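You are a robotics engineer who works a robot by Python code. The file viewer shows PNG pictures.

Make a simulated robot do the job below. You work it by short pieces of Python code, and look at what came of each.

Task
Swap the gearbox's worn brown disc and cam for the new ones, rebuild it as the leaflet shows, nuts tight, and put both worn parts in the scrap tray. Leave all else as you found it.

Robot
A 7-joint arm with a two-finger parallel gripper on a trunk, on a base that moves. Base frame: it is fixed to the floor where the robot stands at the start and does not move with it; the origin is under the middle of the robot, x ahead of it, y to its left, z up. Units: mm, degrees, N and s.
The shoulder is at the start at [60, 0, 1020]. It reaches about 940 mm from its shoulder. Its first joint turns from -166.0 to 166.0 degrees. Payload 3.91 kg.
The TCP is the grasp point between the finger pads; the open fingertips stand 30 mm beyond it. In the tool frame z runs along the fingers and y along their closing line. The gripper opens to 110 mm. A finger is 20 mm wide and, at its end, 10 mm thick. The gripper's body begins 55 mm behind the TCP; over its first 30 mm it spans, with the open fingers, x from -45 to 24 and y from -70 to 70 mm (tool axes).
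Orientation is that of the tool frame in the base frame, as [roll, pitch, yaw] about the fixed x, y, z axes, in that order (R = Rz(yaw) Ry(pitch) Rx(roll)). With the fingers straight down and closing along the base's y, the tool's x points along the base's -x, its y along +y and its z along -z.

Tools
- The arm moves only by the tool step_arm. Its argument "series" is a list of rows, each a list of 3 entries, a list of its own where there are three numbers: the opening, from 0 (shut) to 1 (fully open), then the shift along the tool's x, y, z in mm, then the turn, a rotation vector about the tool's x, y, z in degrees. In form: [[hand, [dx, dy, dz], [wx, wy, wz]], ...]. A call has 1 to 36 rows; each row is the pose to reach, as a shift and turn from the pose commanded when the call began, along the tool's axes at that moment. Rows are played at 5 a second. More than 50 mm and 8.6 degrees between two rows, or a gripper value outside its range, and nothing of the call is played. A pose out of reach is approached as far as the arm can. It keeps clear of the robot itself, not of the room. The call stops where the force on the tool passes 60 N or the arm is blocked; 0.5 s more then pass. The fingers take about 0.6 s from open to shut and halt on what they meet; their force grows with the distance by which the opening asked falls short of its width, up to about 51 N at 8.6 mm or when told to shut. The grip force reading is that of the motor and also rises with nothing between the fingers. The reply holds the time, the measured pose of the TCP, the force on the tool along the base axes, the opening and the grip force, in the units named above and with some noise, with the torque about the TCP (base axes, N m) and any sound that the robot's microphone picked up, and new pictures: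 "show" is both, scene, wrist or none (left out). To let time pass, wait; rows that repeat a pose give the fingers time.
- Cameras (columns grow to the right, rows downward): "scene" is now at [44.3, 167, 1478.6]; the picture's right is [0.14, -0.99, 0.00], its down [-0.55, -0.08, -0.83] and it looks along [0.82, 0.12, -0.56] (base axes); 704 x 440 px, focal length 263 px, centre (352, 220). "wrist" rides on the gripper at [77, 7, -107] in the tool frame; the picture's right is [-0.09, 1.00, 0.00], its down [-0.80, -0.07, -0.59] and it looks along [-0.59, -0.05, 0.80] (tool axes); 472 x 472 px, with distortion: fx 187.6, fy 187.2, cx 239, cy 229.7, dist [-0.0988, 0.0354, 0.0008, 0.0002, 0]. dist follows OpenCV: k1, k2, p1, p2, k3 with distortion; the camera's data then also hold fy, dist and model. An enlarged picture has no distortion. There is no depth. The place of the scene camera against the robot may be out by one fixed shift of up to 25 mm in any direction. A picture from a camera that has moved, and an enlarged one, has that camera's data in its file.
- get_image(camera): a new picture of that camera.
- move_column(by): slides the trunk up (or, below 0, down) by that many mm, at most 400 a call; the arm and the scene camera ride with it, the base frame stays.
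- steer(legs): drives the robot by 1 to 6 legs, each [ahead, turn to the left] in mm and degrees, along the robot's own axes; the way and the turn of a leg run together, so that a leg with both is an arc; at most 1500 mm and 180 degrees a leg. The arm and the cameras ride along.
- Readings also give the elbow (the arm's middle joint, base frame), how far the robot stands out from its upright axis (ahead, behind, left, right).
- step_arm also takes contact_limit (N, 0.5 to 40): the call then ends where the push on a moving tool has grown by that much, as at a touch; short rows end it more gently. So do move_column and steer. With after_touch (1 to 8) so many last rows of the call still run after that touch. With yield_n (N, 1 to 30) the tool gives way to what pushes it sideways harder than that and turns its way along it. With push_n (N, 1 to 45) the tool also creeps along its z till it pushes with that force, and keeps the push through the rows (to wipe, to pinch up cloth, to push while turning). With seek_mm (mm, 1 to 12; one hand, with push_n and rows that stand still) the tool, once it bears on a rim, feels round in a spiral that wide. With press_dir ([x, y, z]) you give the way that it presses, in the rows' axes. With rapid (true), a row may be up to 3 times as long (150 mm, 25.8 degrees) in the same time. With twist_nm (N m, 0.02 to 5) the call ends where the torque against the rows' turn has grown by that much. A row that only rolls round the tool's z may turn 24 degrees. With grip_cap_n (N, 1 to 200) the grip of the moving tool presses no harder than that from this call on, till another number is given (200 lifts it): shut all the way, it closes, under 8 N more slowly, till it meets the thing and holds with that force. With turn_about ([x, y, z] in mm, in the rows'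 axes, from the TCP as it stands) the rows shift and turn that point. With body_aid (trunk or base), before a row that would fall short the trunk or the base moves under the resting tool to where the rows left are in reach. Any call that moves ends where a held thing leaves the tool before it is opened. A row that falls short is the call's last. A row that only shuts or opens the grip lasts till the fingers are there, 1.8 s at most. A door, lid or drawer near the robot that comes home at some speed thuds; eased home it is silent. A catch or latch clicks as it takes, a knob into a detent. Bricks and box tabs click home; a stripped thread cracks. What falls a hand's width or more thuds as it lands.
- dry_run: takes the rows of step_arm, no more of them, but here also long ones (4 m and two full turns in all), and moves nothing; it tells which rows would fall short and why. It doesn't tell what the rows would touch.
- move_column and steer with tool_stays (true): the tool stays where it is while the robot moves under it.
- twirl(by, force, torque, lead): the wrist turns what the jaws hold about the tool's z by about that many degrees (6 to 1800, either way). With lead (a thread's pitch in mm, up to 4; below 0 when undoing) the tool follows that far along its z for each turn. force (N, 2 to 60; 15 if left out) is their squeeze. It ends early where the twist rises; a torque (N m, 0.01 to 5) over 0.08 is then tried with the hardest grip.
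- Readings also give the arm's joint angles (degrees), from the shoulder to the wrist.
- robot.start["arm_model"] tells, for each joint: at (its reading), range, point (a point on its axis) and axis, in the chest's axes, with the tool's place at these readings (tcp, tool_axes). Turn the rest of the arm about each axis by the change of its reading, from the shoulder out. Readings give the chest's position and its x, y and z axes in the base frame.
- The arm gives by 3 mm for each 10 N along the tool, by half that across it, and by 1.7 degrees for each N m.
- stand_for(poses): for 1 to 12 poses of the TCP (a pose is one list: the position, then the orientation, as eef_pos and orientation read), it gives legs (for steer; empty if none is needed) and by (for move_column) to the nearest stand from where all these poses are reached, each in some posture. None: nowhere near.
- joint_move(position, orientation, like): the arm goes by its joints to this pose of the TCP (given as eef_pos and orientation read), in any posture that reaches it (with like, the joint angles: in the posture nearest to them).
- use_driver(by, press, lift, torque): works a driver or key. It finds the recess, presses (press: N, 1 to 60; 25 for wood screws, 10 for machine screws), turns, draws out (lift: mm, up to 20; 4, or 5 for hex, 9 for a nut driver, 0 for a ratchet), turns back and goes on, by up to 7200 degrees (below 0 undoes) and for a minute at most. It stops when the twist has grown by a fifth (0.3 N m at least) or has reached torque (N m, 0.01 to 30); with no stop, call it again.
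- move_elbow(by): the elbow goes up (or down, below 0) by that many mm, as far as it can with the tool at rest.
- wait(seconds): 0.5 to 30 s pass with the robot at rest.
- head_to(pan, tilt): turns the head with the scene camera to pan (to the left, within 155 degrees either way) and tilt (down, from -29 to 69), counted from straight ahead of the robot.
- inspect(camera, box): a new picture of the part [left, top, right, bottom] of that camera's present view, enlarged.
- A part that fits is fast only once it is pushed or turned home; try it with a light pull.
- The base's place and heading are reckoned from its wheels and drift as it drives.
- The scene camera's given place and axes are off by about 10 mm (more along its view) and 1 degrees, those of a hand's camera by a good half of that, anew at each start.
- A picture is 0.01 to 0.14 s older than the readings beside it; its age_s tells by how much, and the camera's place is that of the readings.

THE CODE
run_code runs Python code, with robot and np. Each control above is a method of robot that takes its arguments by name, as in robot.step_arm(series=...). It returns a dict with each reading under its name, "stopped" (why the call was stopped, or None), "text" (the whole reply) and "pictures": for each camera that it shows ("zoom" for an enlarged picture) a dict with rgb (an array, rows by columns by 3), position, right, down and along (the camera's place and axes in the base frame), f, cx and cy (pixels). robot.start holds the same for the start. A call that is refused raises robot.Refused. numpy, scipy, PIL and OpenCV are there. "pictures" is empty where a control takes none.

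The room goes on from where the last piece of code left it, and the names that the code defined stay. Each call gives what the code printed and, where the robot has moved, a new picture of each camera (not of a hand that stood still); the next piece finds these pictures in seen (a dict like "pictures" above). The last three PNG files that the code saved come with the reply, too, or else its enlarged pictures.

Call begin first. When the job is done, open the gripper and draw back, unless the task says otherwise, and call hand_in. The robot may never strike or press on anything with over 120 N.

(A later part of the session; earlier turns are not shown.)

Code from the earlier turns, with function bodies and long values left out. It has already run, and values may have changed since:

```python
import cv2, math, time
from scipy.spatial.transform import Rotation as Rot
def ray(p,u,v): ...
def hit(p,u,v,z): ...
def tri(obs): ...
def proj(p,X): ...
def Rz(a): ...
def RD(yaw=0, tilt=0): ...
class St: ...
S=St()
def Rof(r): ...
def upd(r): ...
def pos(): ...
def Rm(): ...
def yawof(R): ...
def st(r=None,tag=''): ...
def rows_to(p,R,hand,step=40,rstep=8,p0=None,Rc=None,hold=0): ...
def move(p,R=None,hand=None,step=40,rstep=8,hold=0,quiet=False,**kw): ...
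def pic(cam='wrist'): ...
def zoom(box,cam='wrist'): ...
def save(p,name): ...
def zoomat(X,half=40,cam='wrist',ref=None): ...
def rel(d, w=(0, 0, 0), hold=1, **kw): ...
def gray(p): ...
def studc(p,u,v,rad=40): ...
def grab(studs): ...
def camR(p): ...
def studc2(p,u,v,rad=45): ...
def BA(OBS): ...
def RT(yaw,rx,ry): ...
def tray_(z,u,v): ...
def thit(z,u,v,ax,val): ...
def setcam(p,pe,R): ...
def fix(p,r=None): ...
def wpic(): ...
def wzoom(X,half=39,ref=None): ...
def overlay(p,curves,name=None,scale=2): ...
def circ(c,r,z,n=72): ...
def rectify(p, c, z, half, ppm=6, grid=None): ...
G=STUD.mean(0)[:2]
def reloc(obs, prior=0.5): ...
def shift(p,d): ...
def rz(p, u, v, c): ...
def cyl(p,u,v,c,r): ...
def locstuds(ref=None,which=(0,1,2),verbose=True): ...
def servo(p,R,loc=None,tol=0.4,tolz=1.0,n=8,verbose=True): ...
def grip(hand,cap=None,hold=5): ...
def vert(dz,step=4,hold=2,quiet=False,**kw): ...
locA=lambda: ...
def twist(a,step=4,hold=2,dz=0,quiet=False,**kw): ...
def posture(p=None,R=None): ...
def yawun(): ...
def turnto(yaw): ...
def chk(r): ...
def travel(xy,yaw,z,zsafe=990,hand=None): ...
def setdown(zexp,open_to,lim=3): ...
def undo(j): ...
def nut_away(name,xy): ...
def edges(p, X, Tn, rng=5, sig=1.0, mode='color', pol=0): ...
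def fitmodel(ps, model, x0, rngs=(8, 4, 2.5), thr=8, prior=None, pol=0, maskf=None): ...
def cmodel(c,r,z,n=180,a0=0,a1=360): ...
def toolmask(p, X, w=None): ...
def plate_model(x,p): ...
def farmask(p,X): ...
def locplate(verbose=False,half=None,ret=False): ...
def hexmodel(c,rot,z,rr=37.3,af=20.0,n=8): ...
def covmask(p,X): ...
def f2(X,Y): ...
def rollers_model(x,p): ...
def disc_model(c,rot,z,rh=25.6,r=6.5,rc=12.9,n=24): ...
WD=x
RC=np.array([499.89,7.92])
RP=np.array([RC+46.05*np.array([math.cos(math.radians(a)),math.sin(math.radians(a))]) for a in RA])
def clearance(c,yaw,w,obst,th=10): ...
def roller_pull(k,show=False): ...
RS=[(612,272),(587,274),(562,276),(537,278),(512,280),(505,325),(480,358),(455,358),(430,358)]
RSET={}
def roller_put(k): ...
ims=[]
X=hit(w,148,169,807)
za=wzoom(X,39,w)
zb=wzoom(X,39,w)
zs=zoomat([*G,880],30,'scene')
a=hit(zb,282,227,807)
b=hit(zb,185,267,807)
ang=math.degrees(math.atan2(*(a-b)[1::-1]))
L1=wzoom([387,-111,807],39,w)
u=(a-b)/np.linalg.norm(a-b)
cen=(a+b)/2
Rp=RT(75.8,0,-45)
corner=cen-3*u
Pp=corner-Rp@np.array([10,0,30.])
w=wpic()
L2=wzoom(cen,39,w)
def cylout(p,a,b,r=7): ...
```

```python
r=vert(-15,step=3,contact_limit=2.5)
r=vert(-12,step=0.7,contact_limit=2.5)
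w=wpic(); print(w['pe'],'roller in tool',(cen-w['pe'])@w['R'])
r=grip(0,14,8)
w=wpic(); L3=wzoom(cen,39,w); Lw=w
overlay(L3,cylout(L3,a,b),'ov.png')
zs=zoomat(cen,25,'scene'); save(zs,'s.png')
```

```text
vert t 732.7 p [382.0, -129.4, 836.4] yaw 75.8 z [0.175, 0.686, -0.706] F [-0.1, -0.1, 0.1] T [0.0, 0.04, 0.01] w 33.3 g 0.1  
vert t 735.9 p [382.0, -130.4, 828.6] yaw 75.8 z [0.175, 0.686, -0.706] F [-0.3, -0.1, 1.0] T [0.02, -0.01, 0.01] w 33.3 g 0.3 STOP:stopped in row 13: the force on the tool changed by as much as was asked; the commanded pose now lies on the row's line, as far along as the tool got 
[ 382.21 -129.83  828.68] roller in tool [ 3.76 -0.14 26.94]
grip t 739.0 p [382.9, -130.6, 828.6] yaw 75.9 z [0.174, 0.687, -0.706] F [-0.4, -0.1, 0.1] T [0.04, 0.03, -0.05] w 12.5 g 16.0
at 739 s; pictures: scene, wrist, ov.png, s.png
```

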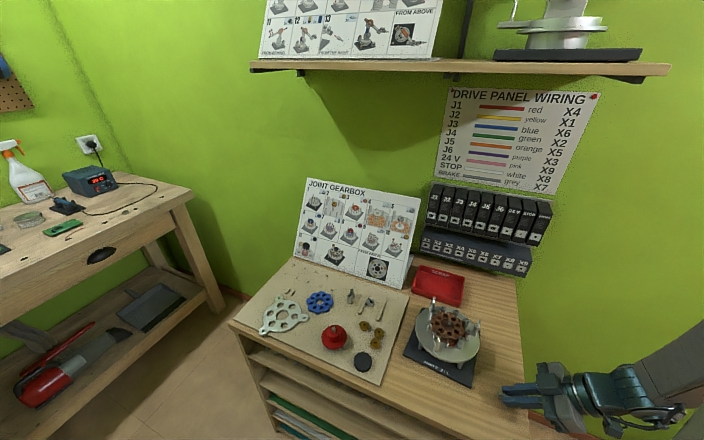

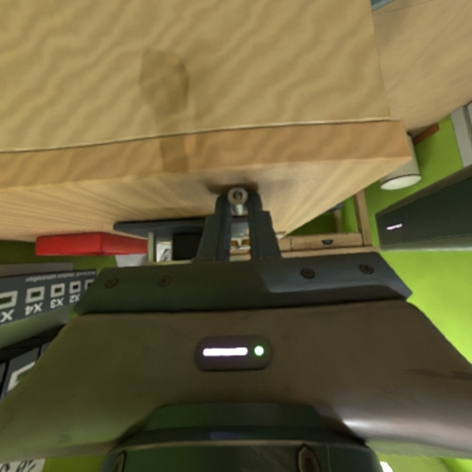

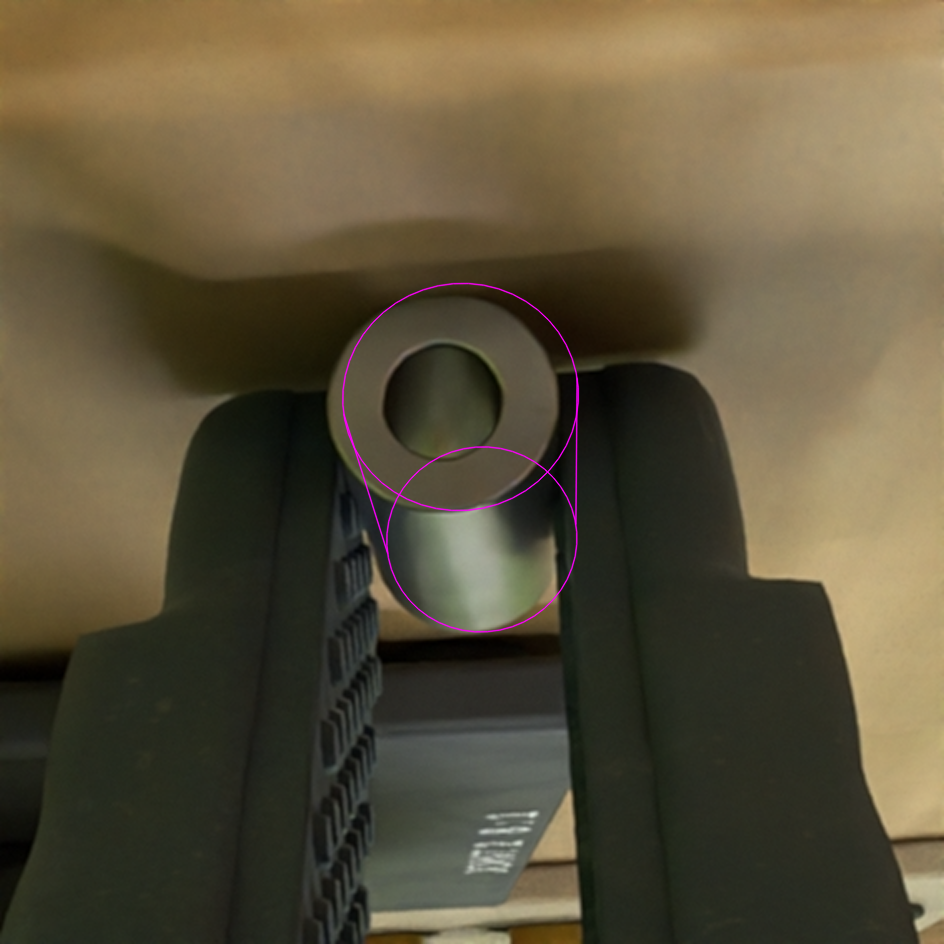

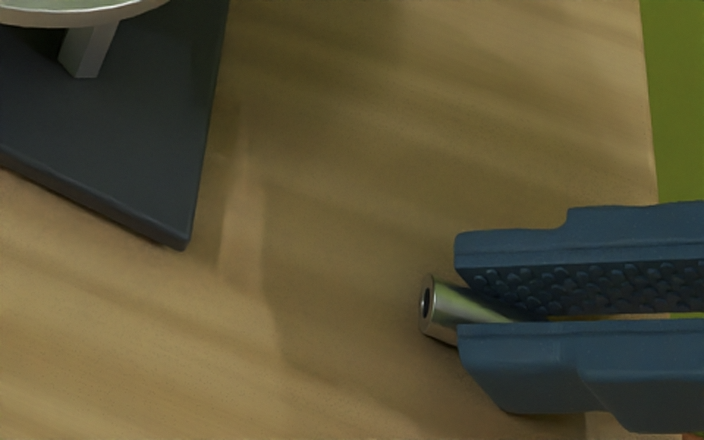

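```python
def holec(p,u,v,rad=60):
    g=cv2.GaussianBlur(gray(p),(0,0),1.0); return g
box0=[198,165,276,243]
chk(vert(5,step=1))
i0=zoom(box0); upd(robot.wait(seconds=5)); i1=zoom(box0); st()
chk(vert(7,step=1)); i2=zoom(box0)
save(np.hstack([i0['rgb'],i1['rgb'],i2['rgb']]),'creep.png')
```

```text
vert t 740.6 p [381.9, -130.9, 834.0] yaw 75.8 z [0.175, 0.685, -0.707] F [-0.3, -0.3, 0.1] T [0.01, 0.02, -0.01] w 12.5 g 16.0  
 t 745.6 p [382.0, -131.0, 834.0] yaw 75.7 z [0.176, 0.685, -0.707] F [-0.1, -0.4, -0.3] T [-0.02, -0.02, 0.03] w 12.5 g 15.9  
vert t 747.4 p [382.9, -129.9, 840.0] yaw 75.8 z [0.175, 0.685, -0.707] F [-0.3, 0.2, 0.1] T [-0.01, -0.01, -0.01] w 12.5 g 15.9
at 747 s; pictures: scene, wrist, creep.png
```

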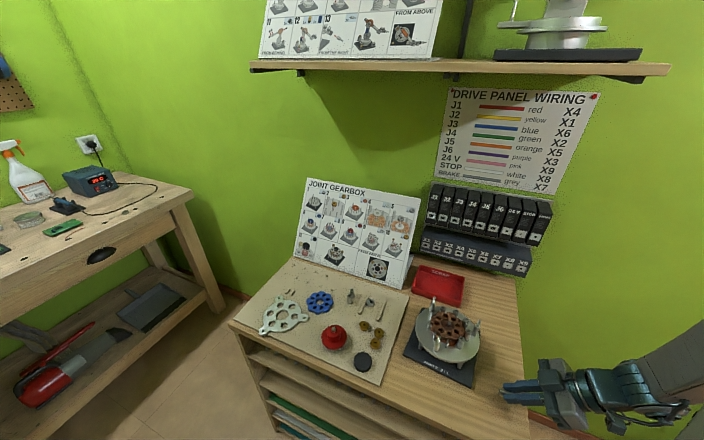

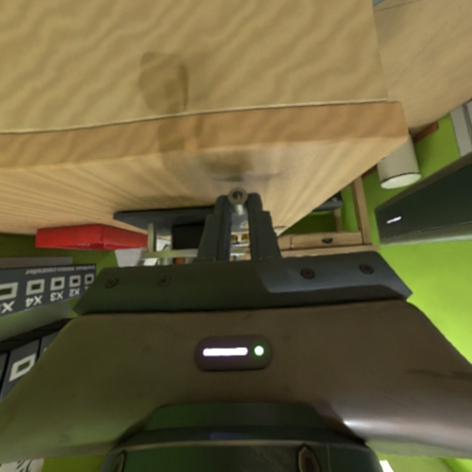

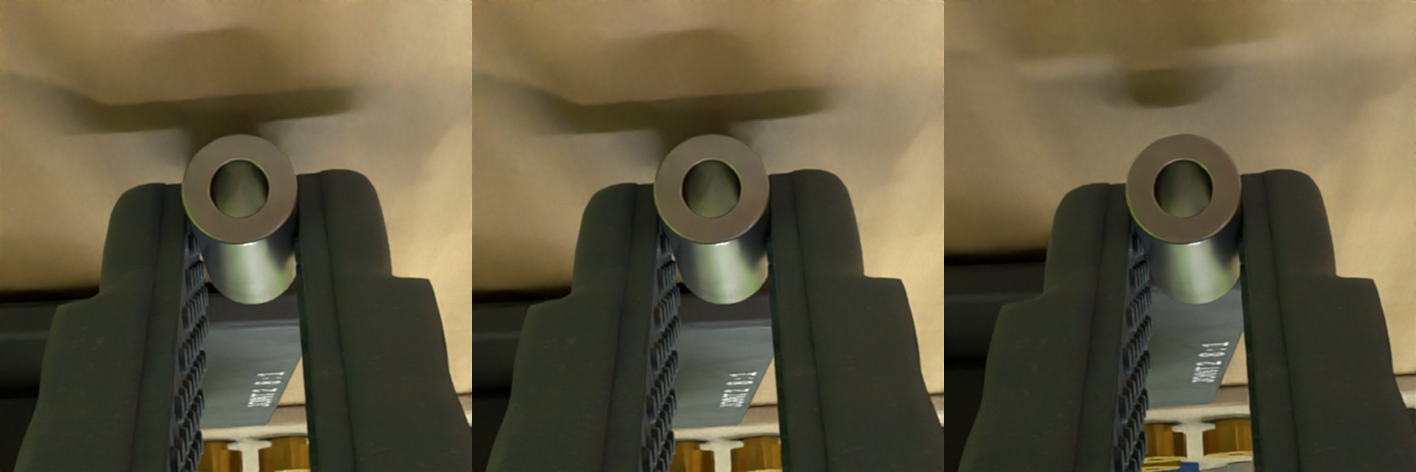

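```python
ct=np.array([3.76,0,26.94])
def movept(c,R,off,step=10,rstep=4,hold=1,**kw):
    # move so that tool point off goes straight to c
    p0=pos(); Rc=Rm(); c0=p0+Rc@off; w=Rot.from_matrix(Rc.T@R).as_rotvec()
    n=max(1,int(np.ceil(np.linalg.norm(c-c0)/step)),int(np.ceil(np.degrees(np.linalg.norm(w))/rstep))); n=min(n,36-hold)
    rows=[]
    for i in range(1,n+1):
        s=i/n; s=s*s*(3-2*s) if n>3 else s
        Ri=Rc@Rot.from_rotvec(w*s).as_matrix(); pi=c0+(np.array(c)-c0)*s-Ri@off
        rows.append([S.hand,(Rc.T@(pi-p0)).tolist(),np.degrees(w*s).tolist()])
    r=upd(robot.step_arm(series=rows+[rows[-1]]*hold,**kw)); st(r); return chk(r)
movept(np.array([375,-85,828.]),RD(75.8),ct)
movept(np.array([375,-80,828.]),RD(0),ct)
movept(np.array([380,50,828.]),RD(0),ct)
movept(np.array([410,130,835.]),RD(0),ct)
movept(np.array([440,160,895.]),RD(0),ct)
movept(np.array([480,358,895.]),RD(0),ct)
movept(np.array([480,358,850.]),RD(0),ct)
movept(np.array([480,358,838.]),RT(0,0,45),ct,hold=2)
print(S.last['joint angles'])
i3=zoom(box0); zs=zoomat([480,358,835],25,'scene')
```

```text
t 750.2 p [376.8, -81.5, 855.2] yaw 75.6 z [-0.005, 0.003, -1.0] F [0.0, -0.5, 0.8] T [0.03, -0.06, -0.02] w 12.5 g 15.9  
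 t 754.4 p [377.0, -80.1, 854.5] yaw 0.2 z [0.002, 0.0, -1.0] F [0.1, 0.8, -0.9] T [0.01, 0.01, 0.03] w 12.5 g 15.3  
 t 757.5 p [384.4, 51.3, 854.7] yaw -0.2 z [0.002, -0.002, -1.0] F [-0.4, -0.5, 0.9] T [0.0, 0.02, -0.01] w 12.5 g 15.9  
 t 759.9 p [412.7, 129.8, 862.9] yaw 0.1 z [0.0, -0.0, -1.0] F [0.0, -0.1, 0.8] T [-0.02, 0.02, 0.0] w 12.5 g 15.6  
 t 762.1 p [443.8, 159.6, 922.1] yaw 0.1 z [0.0, -0.0, -1.0] F [1.2, 0.0, -1.4] T [0.02, 0.01, 0.0] w 12.5 g 15.7  
 t 766.6 p [485.0, 358.1, 921.1] yaw 0.1 z [0.0, -0.0, -1.0] F [0.5, 0.4, -0.3] T [0.01, 0.01, 0.03] w 12.5 g 16.3  
 t 768.0 p [484.0, 356.5, 878.4] yaw 0.1 z [0.0, -0.0, -1.0] F [0.9, 0.4, 0.3] T [-0.02, -0.01, -0.01] w 12.5 g 15.8  
 t 770.8 p [502.3, 359.3, 852.4] yaw -0.2 z [-0.707, 0.005, -0.707] F [0.3, 0.7, -0.7] T [-0.03, -0.01, 0.02] w 12.5 g 16.0  
[-39.3, 67.6, -18.8, 53.0, 36.1, 104.1, 20.4]
at 771 s; pictures: scene, wrist, 929_zoom.png, 931_zoom.png
```

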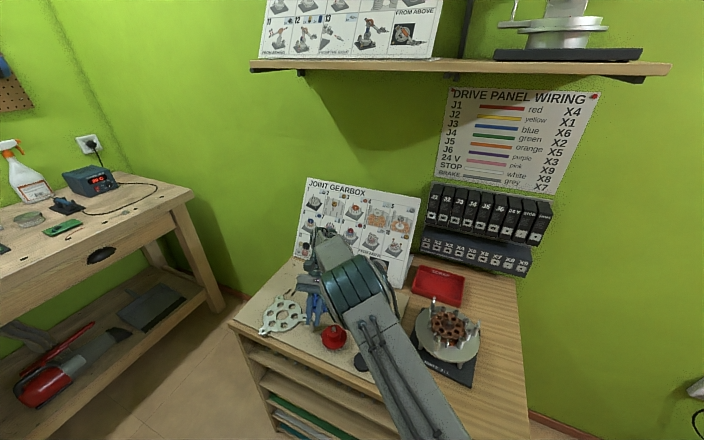

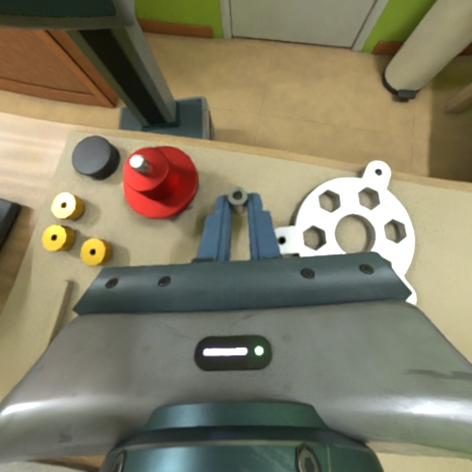

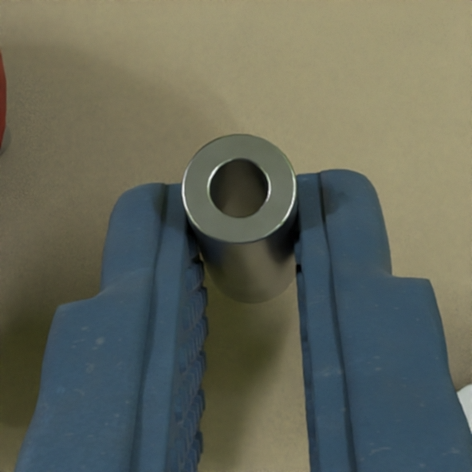

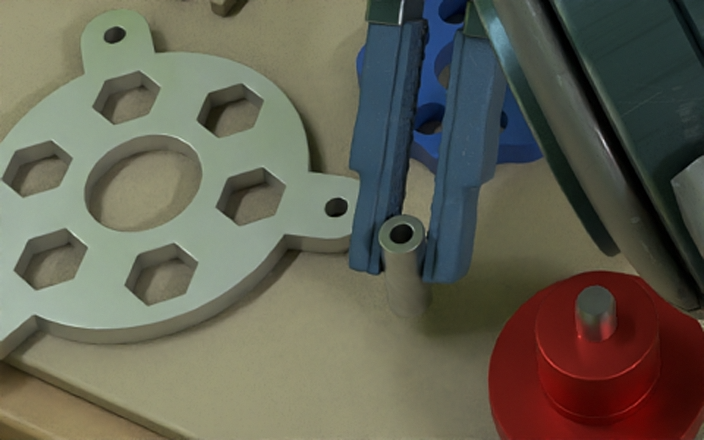

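```python
r=vert(-8,step=1.5,contact_limit=2.5)
r=vert(-9,step=0.6,contact_limit=2.2)
w=wpic(); c=w['pe']+w['R']@ct; print(c)
grip(0.16,hold=3); grip(0.24,hold=2)
i4=zoom(box0)
d=-Rm()[:,2]
chk(move(pos()+d*25,Rm(),step=5,hold=1)); chk(move(pos()+[0,0,60],Rm(),step=15))
chk(move([500,358,930],RD(0),rstep=6,hold=2))
RS[2],RS[6]=(float(c[0]),float(c[1])),RS[2]
w=wpic(); z=wzoom([c[0],c[1],830],39,w)
```

```text
vert t 772.6 p [500.1, 357.4, 844.4] yaw -0.2 z [-0.707, 0.005, -0.707] F [-0.2, 0.3, -0.4] T [0.01, 0.01, -0.01] w 12.5 g 16.4  
vert t 775.0 p [501.9, 359.6, 840.3] yaw -0.3 z [-0.708, 0.006, -0.706] F [0.4, -0.5, 1.8] T [-0.01, 0.03, 0.0] w 12.5 g 16.0 STOP:stopped in row 9: the force on the tool changed by as much as was asked; the commanded pose now lies on the row's line, as far along as the tool got 
[480.24 359.2  824.23]
grip t 776.0 p [502.0, 359.8, 840.1] yaw -0.3 z [-0.708, 0.006, -0.706] F [1.1, 0.8, -0.2] T [0.01, 0.03, 0.01] w 17.4 g 0.1  
grip t 776.8 p [502.1, 360.0, 840.0] yaw -0.2 z [-0.708, 0.004, -0.706] F [-0.9, -0.1, 0.5] T [-0.01, 0.0, 0.03] w 26.2 g 0.1  
 t 778.4 p [518.8, 358.9, 858.1] yaw -0.3 z [-0.707, 0.006, -0.707] F [-0.1, -0.6, -0.2] T [0.0, -0.01, 0.01] w 26.2 g 0.0  
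 t 779.6 p [518.3, 359.1, 918.0] yaw -0.3 z [-0.707, 0.006, -0.707] F [-0.2, 0.4, 0.3] T [-0.06, -0.02, 0.01] w 26.2 g 0.1  
 t 781.8 p [501.9, 357.9, 929.4] yaw -0.1 z [0.002, 0.002, -1.0] F [0.3, 0.1, 0.4] T [-0.01, 0.01, 0.02] w 26.2 g 0.1
at 782 s; pictures: scene, wrist, 938_zoom.png, 943_zoom.png
```

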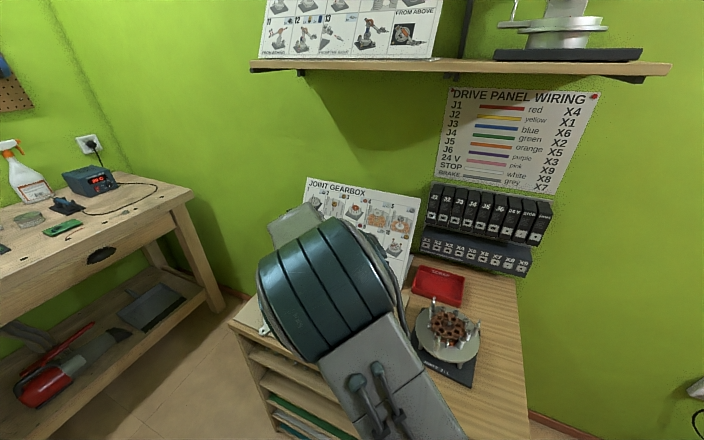

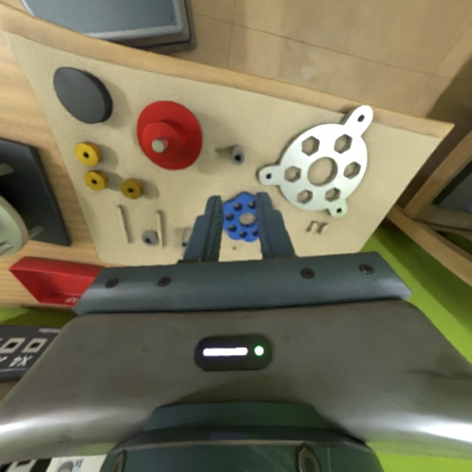

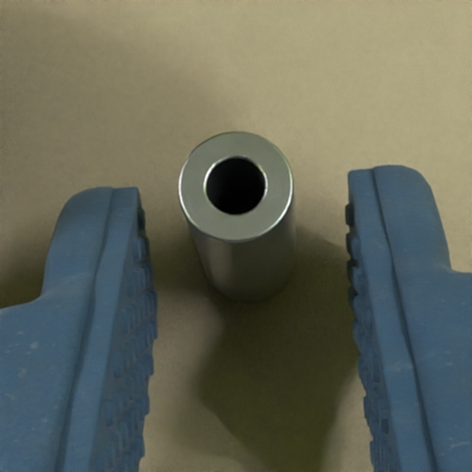

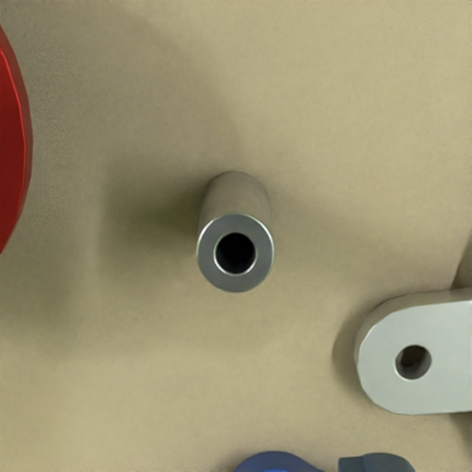

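```python
def smove(p,R,step=12,rstep=4,hold=2):
    p=np.array(p,float)
    while np.linalg.norm(p-pos())>step*33:
        d=p-pos(); mid=pos()+d*0.5; Rmid=Rm()@Rot.from_rotvec(0.5*Rot.from_matrix(Rm().T@R).as_rotvec()).as_matrix()
        movept(mid,Rmid,np.zeros(3),step,rstep,hold)
    return movept(p,R,np.zeros(3),step,rstep,hold)
def roller_pull2(k,yaw,xoff,zt):
    R=RD(yaw); c=RP[k]-(R@np.array([xoff,0,0]))[:2]
    travel(c,yaw,935,zsafe=960,hand=0.2)
    ref=servo([*c,922],R,locplate,tol=0.5)
    chk(vert(zt-ref['pe'][2],step=1.5,contact_limit=3,quiet=True))
    ref=locplate(); print('at',ref['pe'],c)
    r=grip(0,14,8)
    assert 11<r['width']<15
    ref=locplate(); z=zoom(box0); print('grasp at',ref['pe'],S.pinfo)
    r=chk(vert(12,step=1.2,contact_limit=6)); r=chk(vert(16,step=1.5,contact_limit=6))
    z1=zoom(box0)
    r=chk(vert(10,step=1.5,contact_limit=6))
    z2=zoom(box0)
    return ref,np.hstack([z['rgb'],z1['rgb'],z2['rgb']])
def roller_put2(k,zt):
    xy=RS[k]; drop=zt-856.6
    p=pos(); smove([p[0],p[1],920+drop],Rm(),step=5)
    smove([xy[0],xy[1]-60,920+drop],RD(0),step=14)
    smove([*xy,808+drop+45],RD(0),step=12)
    smove([*xy,808+drop+8],RD(0),step=8)
    r=vert(-12,step=0.7,contact_limit=2.5)
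    assert r['stopped'] and abs(pos()[2]-808-drop)<4
    w=wpic()
    grip(0.16,hold=3); grip(0.26,hold=2)
    z=wzoom([*w['pe'][:2],840],39); RSET[k]=(w,z)
    chk(vert(35,step=8,quiet=True))
    return z
RS[7]=(530,280); RS[6]=(562,276)
ref,im=roller_pull2(6,-30,5,903.5); save(im,'pull.png')
```

```text
t 787.2 p [543.3, -18.6, 934.1] yaw -30.0 z [0.003, -0.002, -1.0] F [0.2, -0.1, 0.0] T [0.04, -0.02, -0.02] w 23.4 g 0.0  
servo 2 pe [544.27 -17.62 921.69] err [-0.17  0.01  0.31] rot [ 0.04 -0.14  0.1 ]
at [543.82 -18.04 904.1 ] [544.1  -17.61]
grip t 794.5 p [544.2, -18.0, 904.4] yaw -29.7 z [-0.001, -0.002, -1.0] F [0.0, 0.1, -0.3] T [0.02, 0.03, 0.03] w 13.0 g 13.8  
grasp at [543.93 -17.8  903.91] {'n': 157, 'inl': 147, 'med': 0.11}
vert t 797.1 p [542.9, -17.5, 914.6] yaw -29.7 z [-0.001, -0.002, -1.0] F [-0.4, 0.1, -0.5] T [0.01, 0.02, 0.01] w 13.0 g 13.8  
vert t 799.9 p [543.5, -18.7, 931.4] yaw -29.7 z [-0.001, -0.002, -1.0] F [-0.1, -0.7, 0.1] T [-0.02, 0.01, 0.02] w 13.0 g 14.2  
vert t 801.9 p [543.3, -17.6, 942.1] yaw -29.7 z [-0.001, -0.002, -1.0] F [0.1, -0.1, -0.9] T [0.0, 0.02, 0.01] w 13.0 g 14.2
at 802 s; pictures: scene, wrist, pull.png
```

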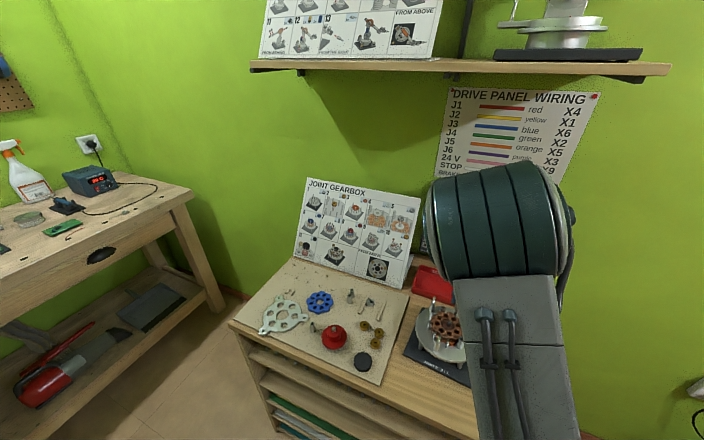

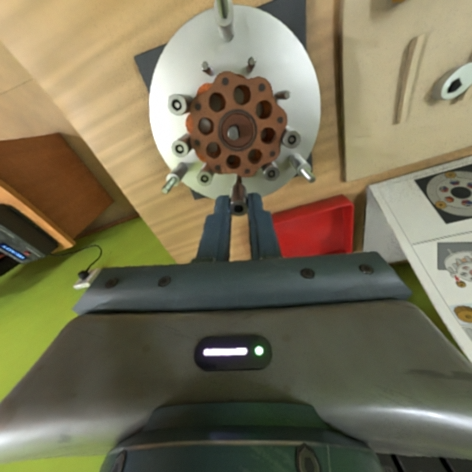

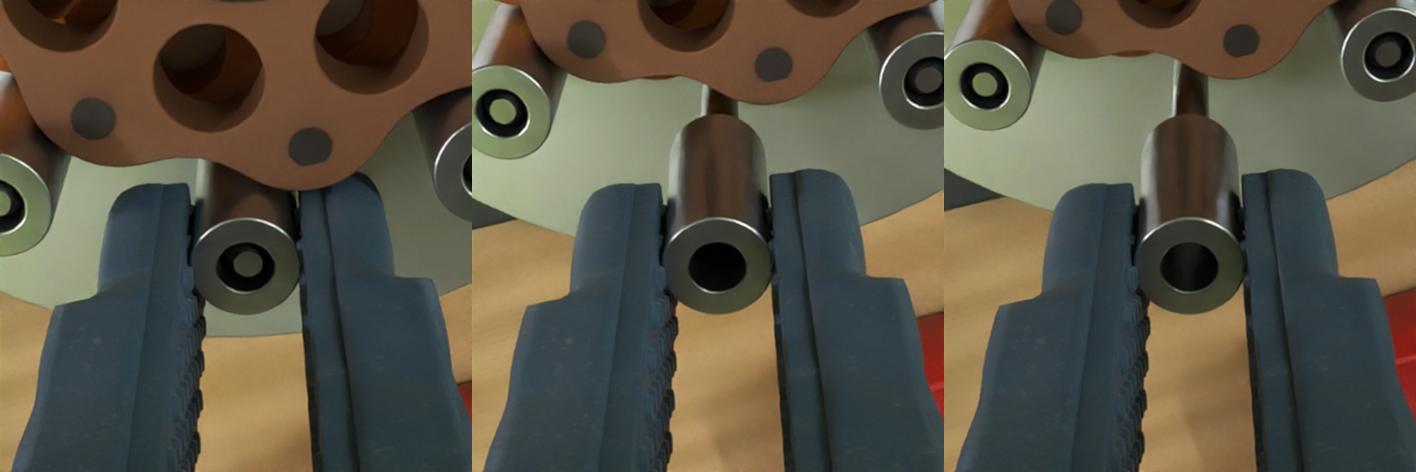

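```python
RS[6]=(566,276)
z6=roller_put2(6,903.9)
ref,im=roller_pull2(7,30,0,911.6); save(im,'pull.png'); save(z6,'z6.png')
```

```text
t 803.6 p [543.5, -18.6, 966.8] yaw -29.7 z [-0.001, -0.002, -1.0] F [0.2, 0.2, 0.2] T [-0.05, 0.0, 0.02] w 13.0 g 13.8  
 t 807.5 p [566.7, 216.7, 966.9] yaw -0.2 z [-0.005, 0.002, -1.0] F [-0.2, 0.0, -0.9] T [-0.01, -0.01, -0.01] w 12.4 g 11.8  
 t 809.8 p [566.4, 275.0, 899.6] yaw 0.2 z [0.005, 0.0, -1.0] F [-0.4, 0.2, -0.2] T [0.01, 0.02, -0.02] w 12.4 g 11.2  
 t 811.3 p [565.6, 276.0, 865.0] yaw -0.3 z [0.005, -0.0, -1.0] F [1.3, 0.0, 0.3] T [0.01, 0.01, -0.02] w 12.4 g 11.9  
vert t 815.5 p [566.4, 276.3, 855.0] yaw -0.3 z [0.005, -0.0, -1.0] F [0.8, -0.2, 2.1] T [-0.03, 0.01, 0.01] w 12.4 g 11.5  
Traceback (most recent call last):
  File "code57", line 3, in <module>
    z6=roller_put2(6,903.9)
  File "code56", line 29, in roller_put2
    assert r['stopped'] and abs(pos()[2]-808-drop)<4
           ^^^^^^^^^^^^^^^^^^^^^^^^^^^^^^^^^^^^^^^^^
AssertionError
at 816 s; pictures: scene, wrist
```

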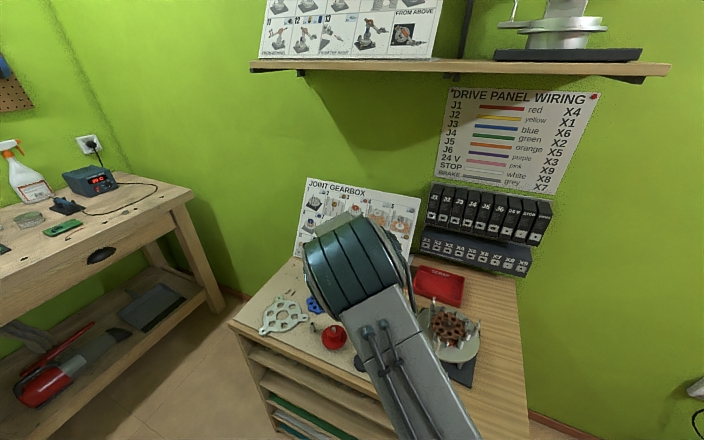

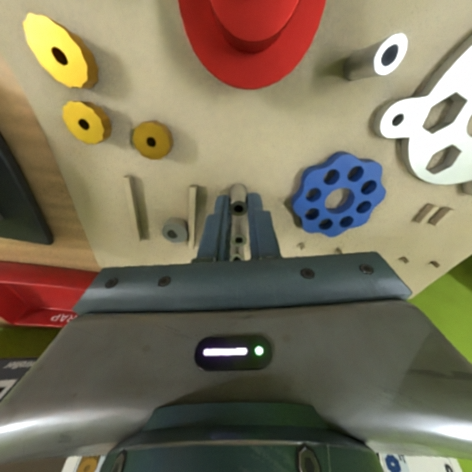

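```python
w=wpic(); grip(0.16,hold=3); grip(0.26,hold=2)
z6=wzoom([*w['pe'][:2],840],39); RSET[6]=(w,z6)
chk(vert(35,step=8,quiet=True))
ref,im=roller_pull2(7,30,0,911.6); save(im,'pull.png'); save(z6,'z6.png')
```

```text
grip t 816.5 p [565.4, 277.6, 852.7] yaw -0.3 z [0.005, -0.0, -1.0] F [0.1, 0.3, -1.2] T [-0.02, 0.02, 0.0] w 17.5 g 0.1  
grip t 817.3 p [565.5, 277.8, 852.6] yaw -0.3 z [0.005, -0.0, -1.0] F [-0.4, 0.4, -0.7] T [0.01, -0.01, 0.02] w 28.6 g 0.0  
 t 823.6 p [545.0, 15.1, 935.4] yaw 30.1 z [-0.001, -0.002, -1.0] F [-0.4, -0.3, -0.2] T [0.02, 0.01, 0.0] w 22.8 g 0.1  
servo 1 pe [545.03  15.6  921.36] err [0.21 0.32 0.64] rot [ 0.14 -0.04 -0.1 ]
at [545.11  16.17 911.43] [545.24  15.92]
grip t 829.0 p [545.7, 15.0, 910.8] yaw 30.1 z [-0.001, -0.002, -1.0] F [0.1, -0.4, 0.0] T [0.02, 0.01, 0.01] w 13.3 g 12.9  
grasp at [545.05  16.4  911.49] {'n': 182, 'inl': 168, 'med': 0.24}
vert t 831.6 p [544.3, 16.4, 924.4] yaw 30.1 z [-0.001, -0.002, -1.0] F [-0.7, -0.7, 0.7] T [0.03, 0.01, -0.01] w 13.3 g 12.6  
vert t 834.4 p [545.1, 16.2, 939.2] yaw 30.1 z [-0.001, -0.002, -1.0] F [-0.3, 0.1, 0.4] T [0.01, 0.01, 0.02] w 13.3 g 12.8  
vert t 836.4 p [544.5, 16.0, 950.1] yaw 30.1 z [-0.001, -0.002, -1.0] F [-0.4, 0.7, -0.1] T [0.02, 0.0, -0.02] w 13.3 g 12.5
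at 836 s; pictures: scene, wrist, pull.png, z6.png
```

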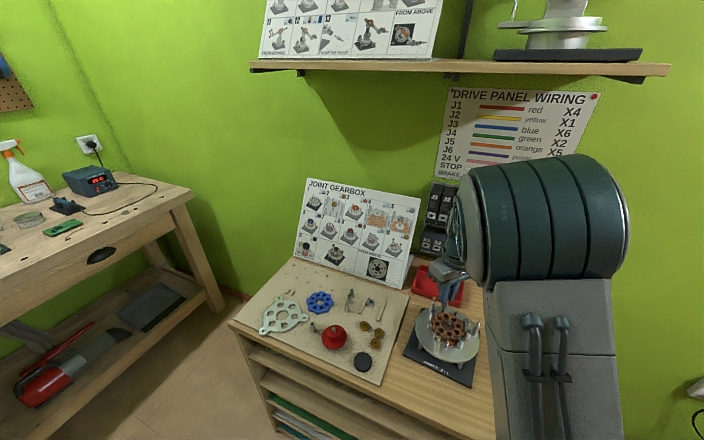

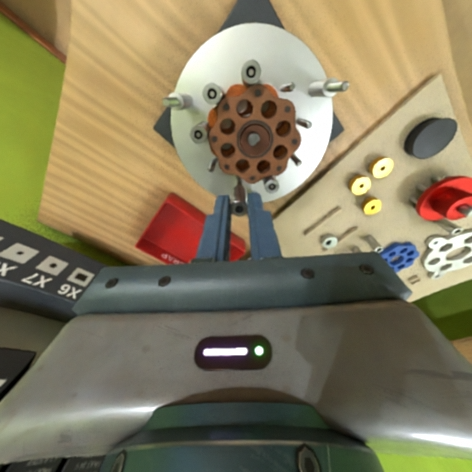

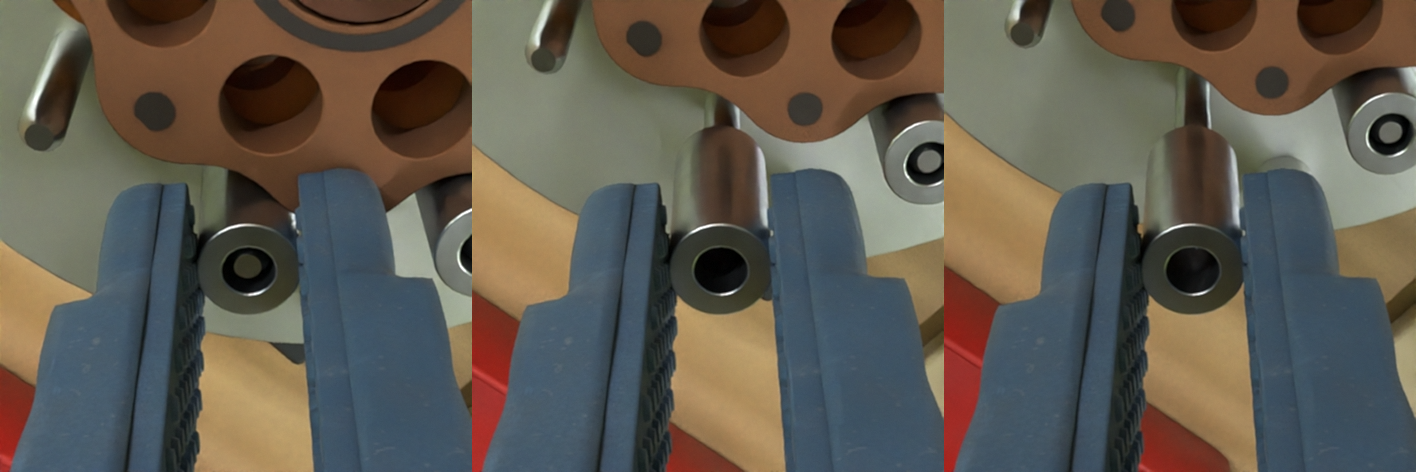

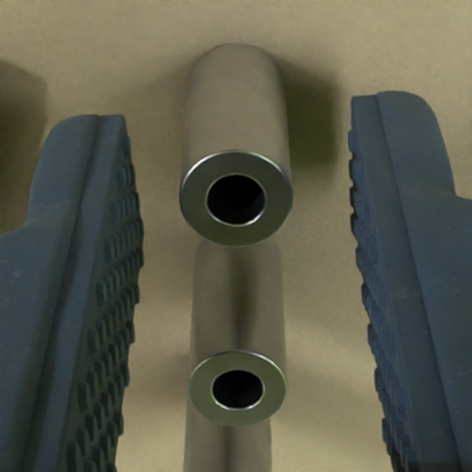

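```python
r=vert(-13,step=1,contact_limit=3)
r=grip(0,38,8)
upd(robot.wait(seconds=3)); st()
i0=zoom(box0)
r=vert(13,step=1.5,contact_limit=6)
upd(robot.wait(seconds=2)); st()
i1=zoom(box0); save(np.hstack([i0['rgb'],i1['rgb']]),'pull.png')
```

```text
vert t 839.6 p [544.8, 15.9, 936.6] yaw 30.1 z [-0.001, -0.002, -1.0] F [-0.1, 0.2, -0.2] T [-0.04, -0.02, 0.05] w 13.3 g 12.3  
grip t 841.3 p [544.9, 16.0, 936.4] yaw 30.1 z [-0.001, -0.002, -1.0] F [-0.2, 0.1, -0.7] T [-0.02, 0.0, -0.01] w 12.8 g 28.8  
 t 844.3 p [544.9, 16.0, 936.4] yaw 30.1 z [-0.001, -0.002, -1.0] F [0.6, 0.3, 0.0] T [0.03, 0.01, 0.03] w 12.8 g 28.4  
vert t 846.7 p [547.0, 15.7, 948.9] yaw 30.1 z [-0.001, -0.002, -1.0] F [0.3, -0.2, -0.2] T [-0.02, -0.01, -0.04] w 12.8 g 28.8  
 t 848.7 p [546.9, 15.7, 948.8] yaw 30.1 z [-0.001, -0.002, -1.0] F [0.0, -0.2, 0.8] T [-0.01, 0.04, 0.02] w 12.8 g 28.4
at 849 s; pictures: scene, wrist, pull.png
```

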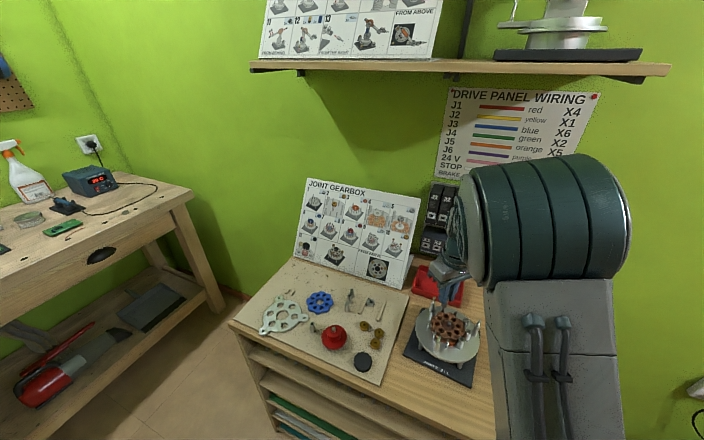

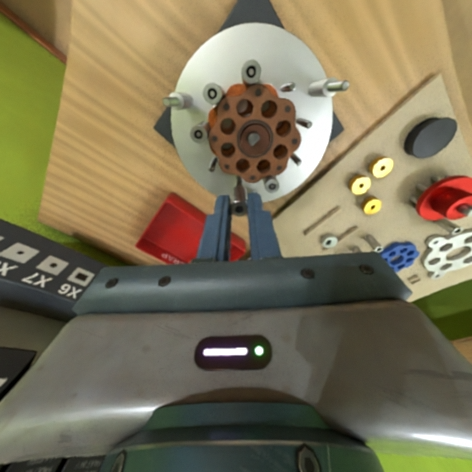

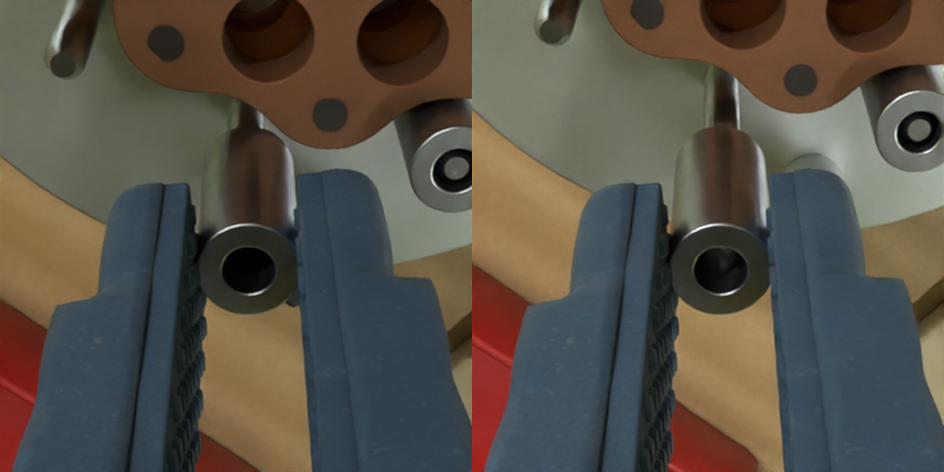

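```python
def roller_put2(k,zt):
    xy=RS[k]; drop=zt-856.6
    p=pos(); smove([p[0],p[1],920+drop],Rm(),step=5)
    smove([xy[0],xy[1]-60,920+drop],RD(0),step=14)
    smove([*xy,808+drop+45],RD(0),step=12)
    smove([*xy,808+drop+8],RD(0),step=8)
    r=vert(-16,step=0.7,contact_limit=2.5)
    assert r['stopped'] and abs(pos()[2]-808-drop)<4
    w=wpic()
    grip(0.16,hold=3); grip(0.26,hold=2)
    z=wzoom([*w['pe'][:2],840],39); RSET[k]=(w,z)
    chk(vert(35,step=8,quiet=True))
    return z
z7=roller_put2(7,911.5)
chk(move([530,280,920],RD(0),hand=1.0,quiet=True))
chk(move([590,362,920],RD(0),hold=3))
w=wpic(); N1=wzoom([573,362,819],50,w)
chk(move([630,362,920],RD(0),hold=3))
w=wpic(); N2=wzoom([573,362,819],58,w)
save(np.hstack([rectify(N1,[573,362],819,50,6,10),rectify(N2,[573,362],819,50,6,10)]),'nd.png')
travel([570,-110],0,990)
w=wpic(); Tz=zoom([100,100,380,380]); Tz=setcam(Tz,w['pe'],w['R'])
save(rectify(w,[600,-60],800,230,2,50),'tab.png')
```

```text
t 850.4 p [544.9, 16.1, 975.9] yaw 30.1 z [-0.001, -0.002, -1.0] F [-0.5, -0.2, -0.4] T [0.01, 0.01, 0.01] w 12.8 g 28.6  
 t 853.9 p [530.3, 220.5, 975.8] yaw -0.1 z [0.002, 0.003, -1.0] F [1.2, -0.3, -0.7] T [0.02, 0.0, 0.01] w 12.8 g 28.7  
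 t 856.0 p [530.1, 278.4, 905.9] yaw -0.1 z [0.002, 0.003, -1.0] F [0.3, 0.2, 0.5] T [-0.03, 0.0, 0.01] w 12.8 g 28.6  
 t 857.5 p [529.9, 280.8, 871.8] yaw -0.1 z [0.002, -0.005, -1.0] F [-0.4, 0.3, -0.6] T [0.01, 0.05, 0.01] w 12.8 g 28.6  
vert t 861.8 p [529.7, 281.4, 861.0] yaw -0.1 z [0.002, -0.005, -1.0] F [0.0, -0.3, 0.8] T [0.01, -0.02, 0.02] w 12.8 g 28.7 STOP:stopped in row 19: the force on the tool changed by as much as was asked; the commanded pose now lies on the row's line, as far along as the tool got 
grip t 862.7 p [530.0, 281.6, 860.8] yaw -0.1 z [-0.005, -0.005, -1.0] F [-0.8, 0.7, -0.7] T [-0.01, 0.0, 0.0] w 17.6 g 0.0  
grip t 863.5 p [530.0, 281.8, 860.6] yaw 0.0 z [-0.005, -0.007, -1.0] F [-0.3, -0.1, 0.0] T [0.01, 0.02, 0.01] w 28.8 g 0.1  
 t 867.2 p [588.0, 363.8, 918.4] yaw 0.1 z [-0.005, -0.005, -1.0] F [0.0, 0.0, 0.0] T [-0.01, -0.01, -0.02] w 110.0 g 0.1  
 t 868.3 p [631.3, 361.1, 921.4] yaw 0.0 z [0.005, 0.003, -1.0] F [0.4, 0.6, -0.1] T [0.04, 0.01, -0.01] w 110.0 g 0.0  
 t 872.9 p [569.3, -108.2, 991.6] yaw 0.0 z [0.0, -0.002, -1.0] F [-0.2, -0.3, -0.1] T [-0.01, -0.02, -0.01] w 110.0 g 0.0
at 873 s; pictures: scene, wrist, nd.png, tab.png
```

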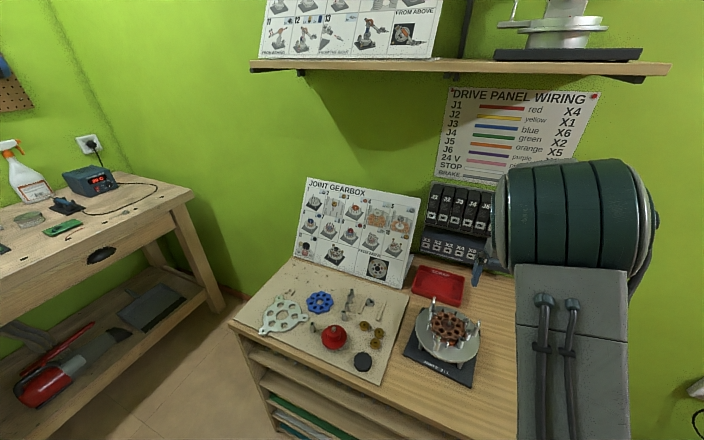

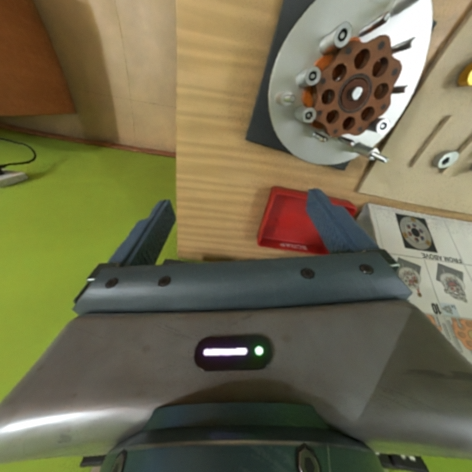

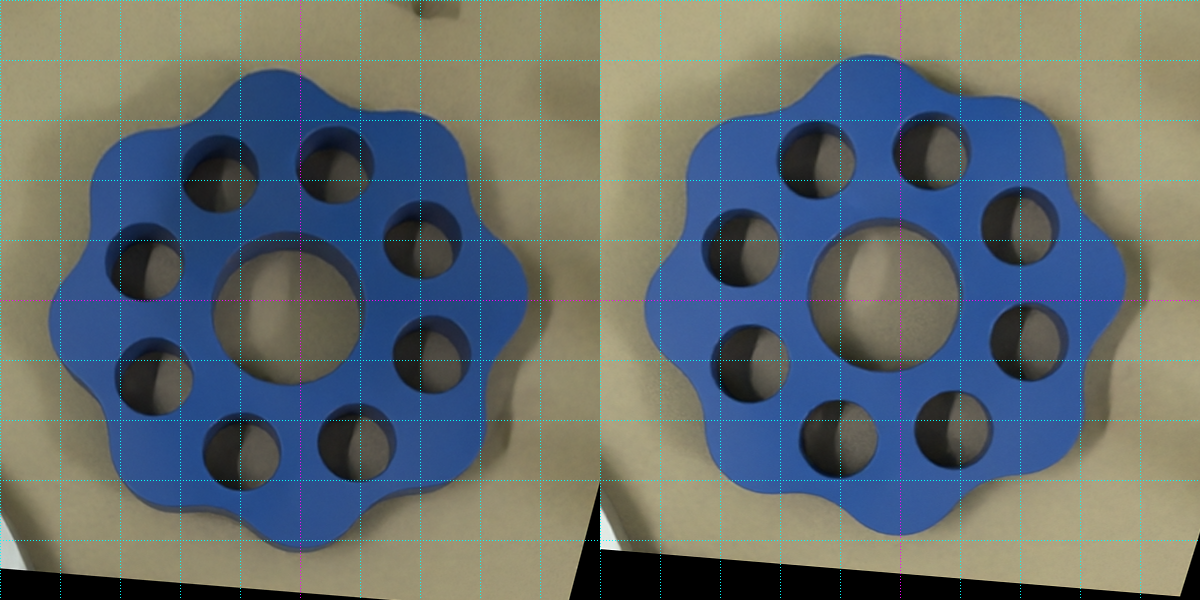

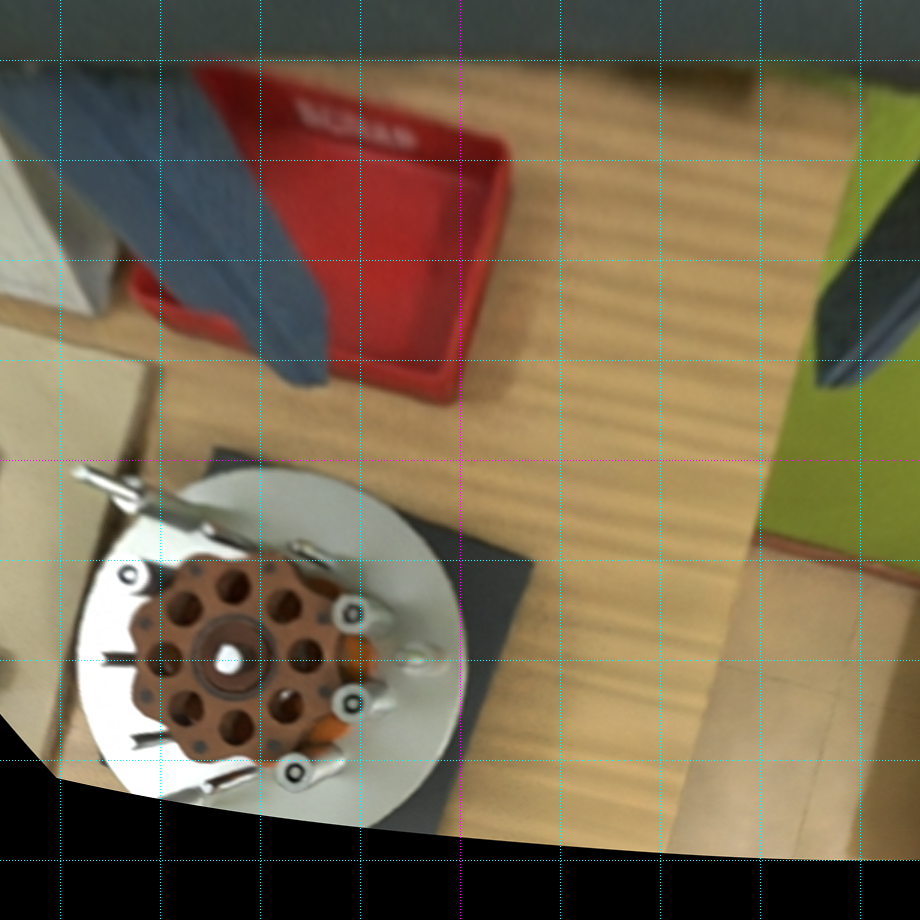

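```python
def e2(a): return np.array([math.cos(math.radians(a)),math.sin(math.radians(a))])
DP=RC+7.5*e2(70)
travel(DP,70,950,zsafe=975,hand=0.8)
ref=servo([*DP,925],RD(70),locplate,tol=0.5)
z=wzoom([*G,881],58,ref)
x,info=fitmodel([z],lambda x,p:disc_model(x[:2],x[2],880.8,25.56,6.63,0),WD[:3],rngs=(4,2.5,1.5)); print('disc',x,info)
r=vert(901.5-ref['pe'][2],step=1.5,contact_limit=3)
ref=locplate(True); z=wzoom([*G,881],70,ref); zs=zoomat([*G,880],28,'scene')
```

```text
t 876.7 p [503.2, 15.2, 949.8] yaw 69.6 z [0.002, -0.001, -1.0] F [0.3, 0.6, 0.4] T [0.04, -0.01, 0.01] w 88.0 g 0.1  
servo 3 pe [502.55  14.88 924.75] err [-0.09  0.09  0.25] rot [-0.09  0.03  0.2 ]
disc [500.17   9.93   1.34] {'n': 191, 'inl': 188, 'med': 0.13}
vert t 882.8 p [503.7, 14.7, 901.5] yaw 69.8 z [0.001, 0.002, -1.0] F [0.6, 0.3, 0.4] T [0.01, 0.02, 0.03] w 88.0 g 0.1  
plate [-0.94 -0.95 -0.04] {'n': 183, 'inl': 162, 'med': 0.17} pe [503.58  14.08 902.13]
at 883 s; pictures: scene, wrist, 1053_zoom.png, 1054_zoom.png, 1056_zoom.png
```

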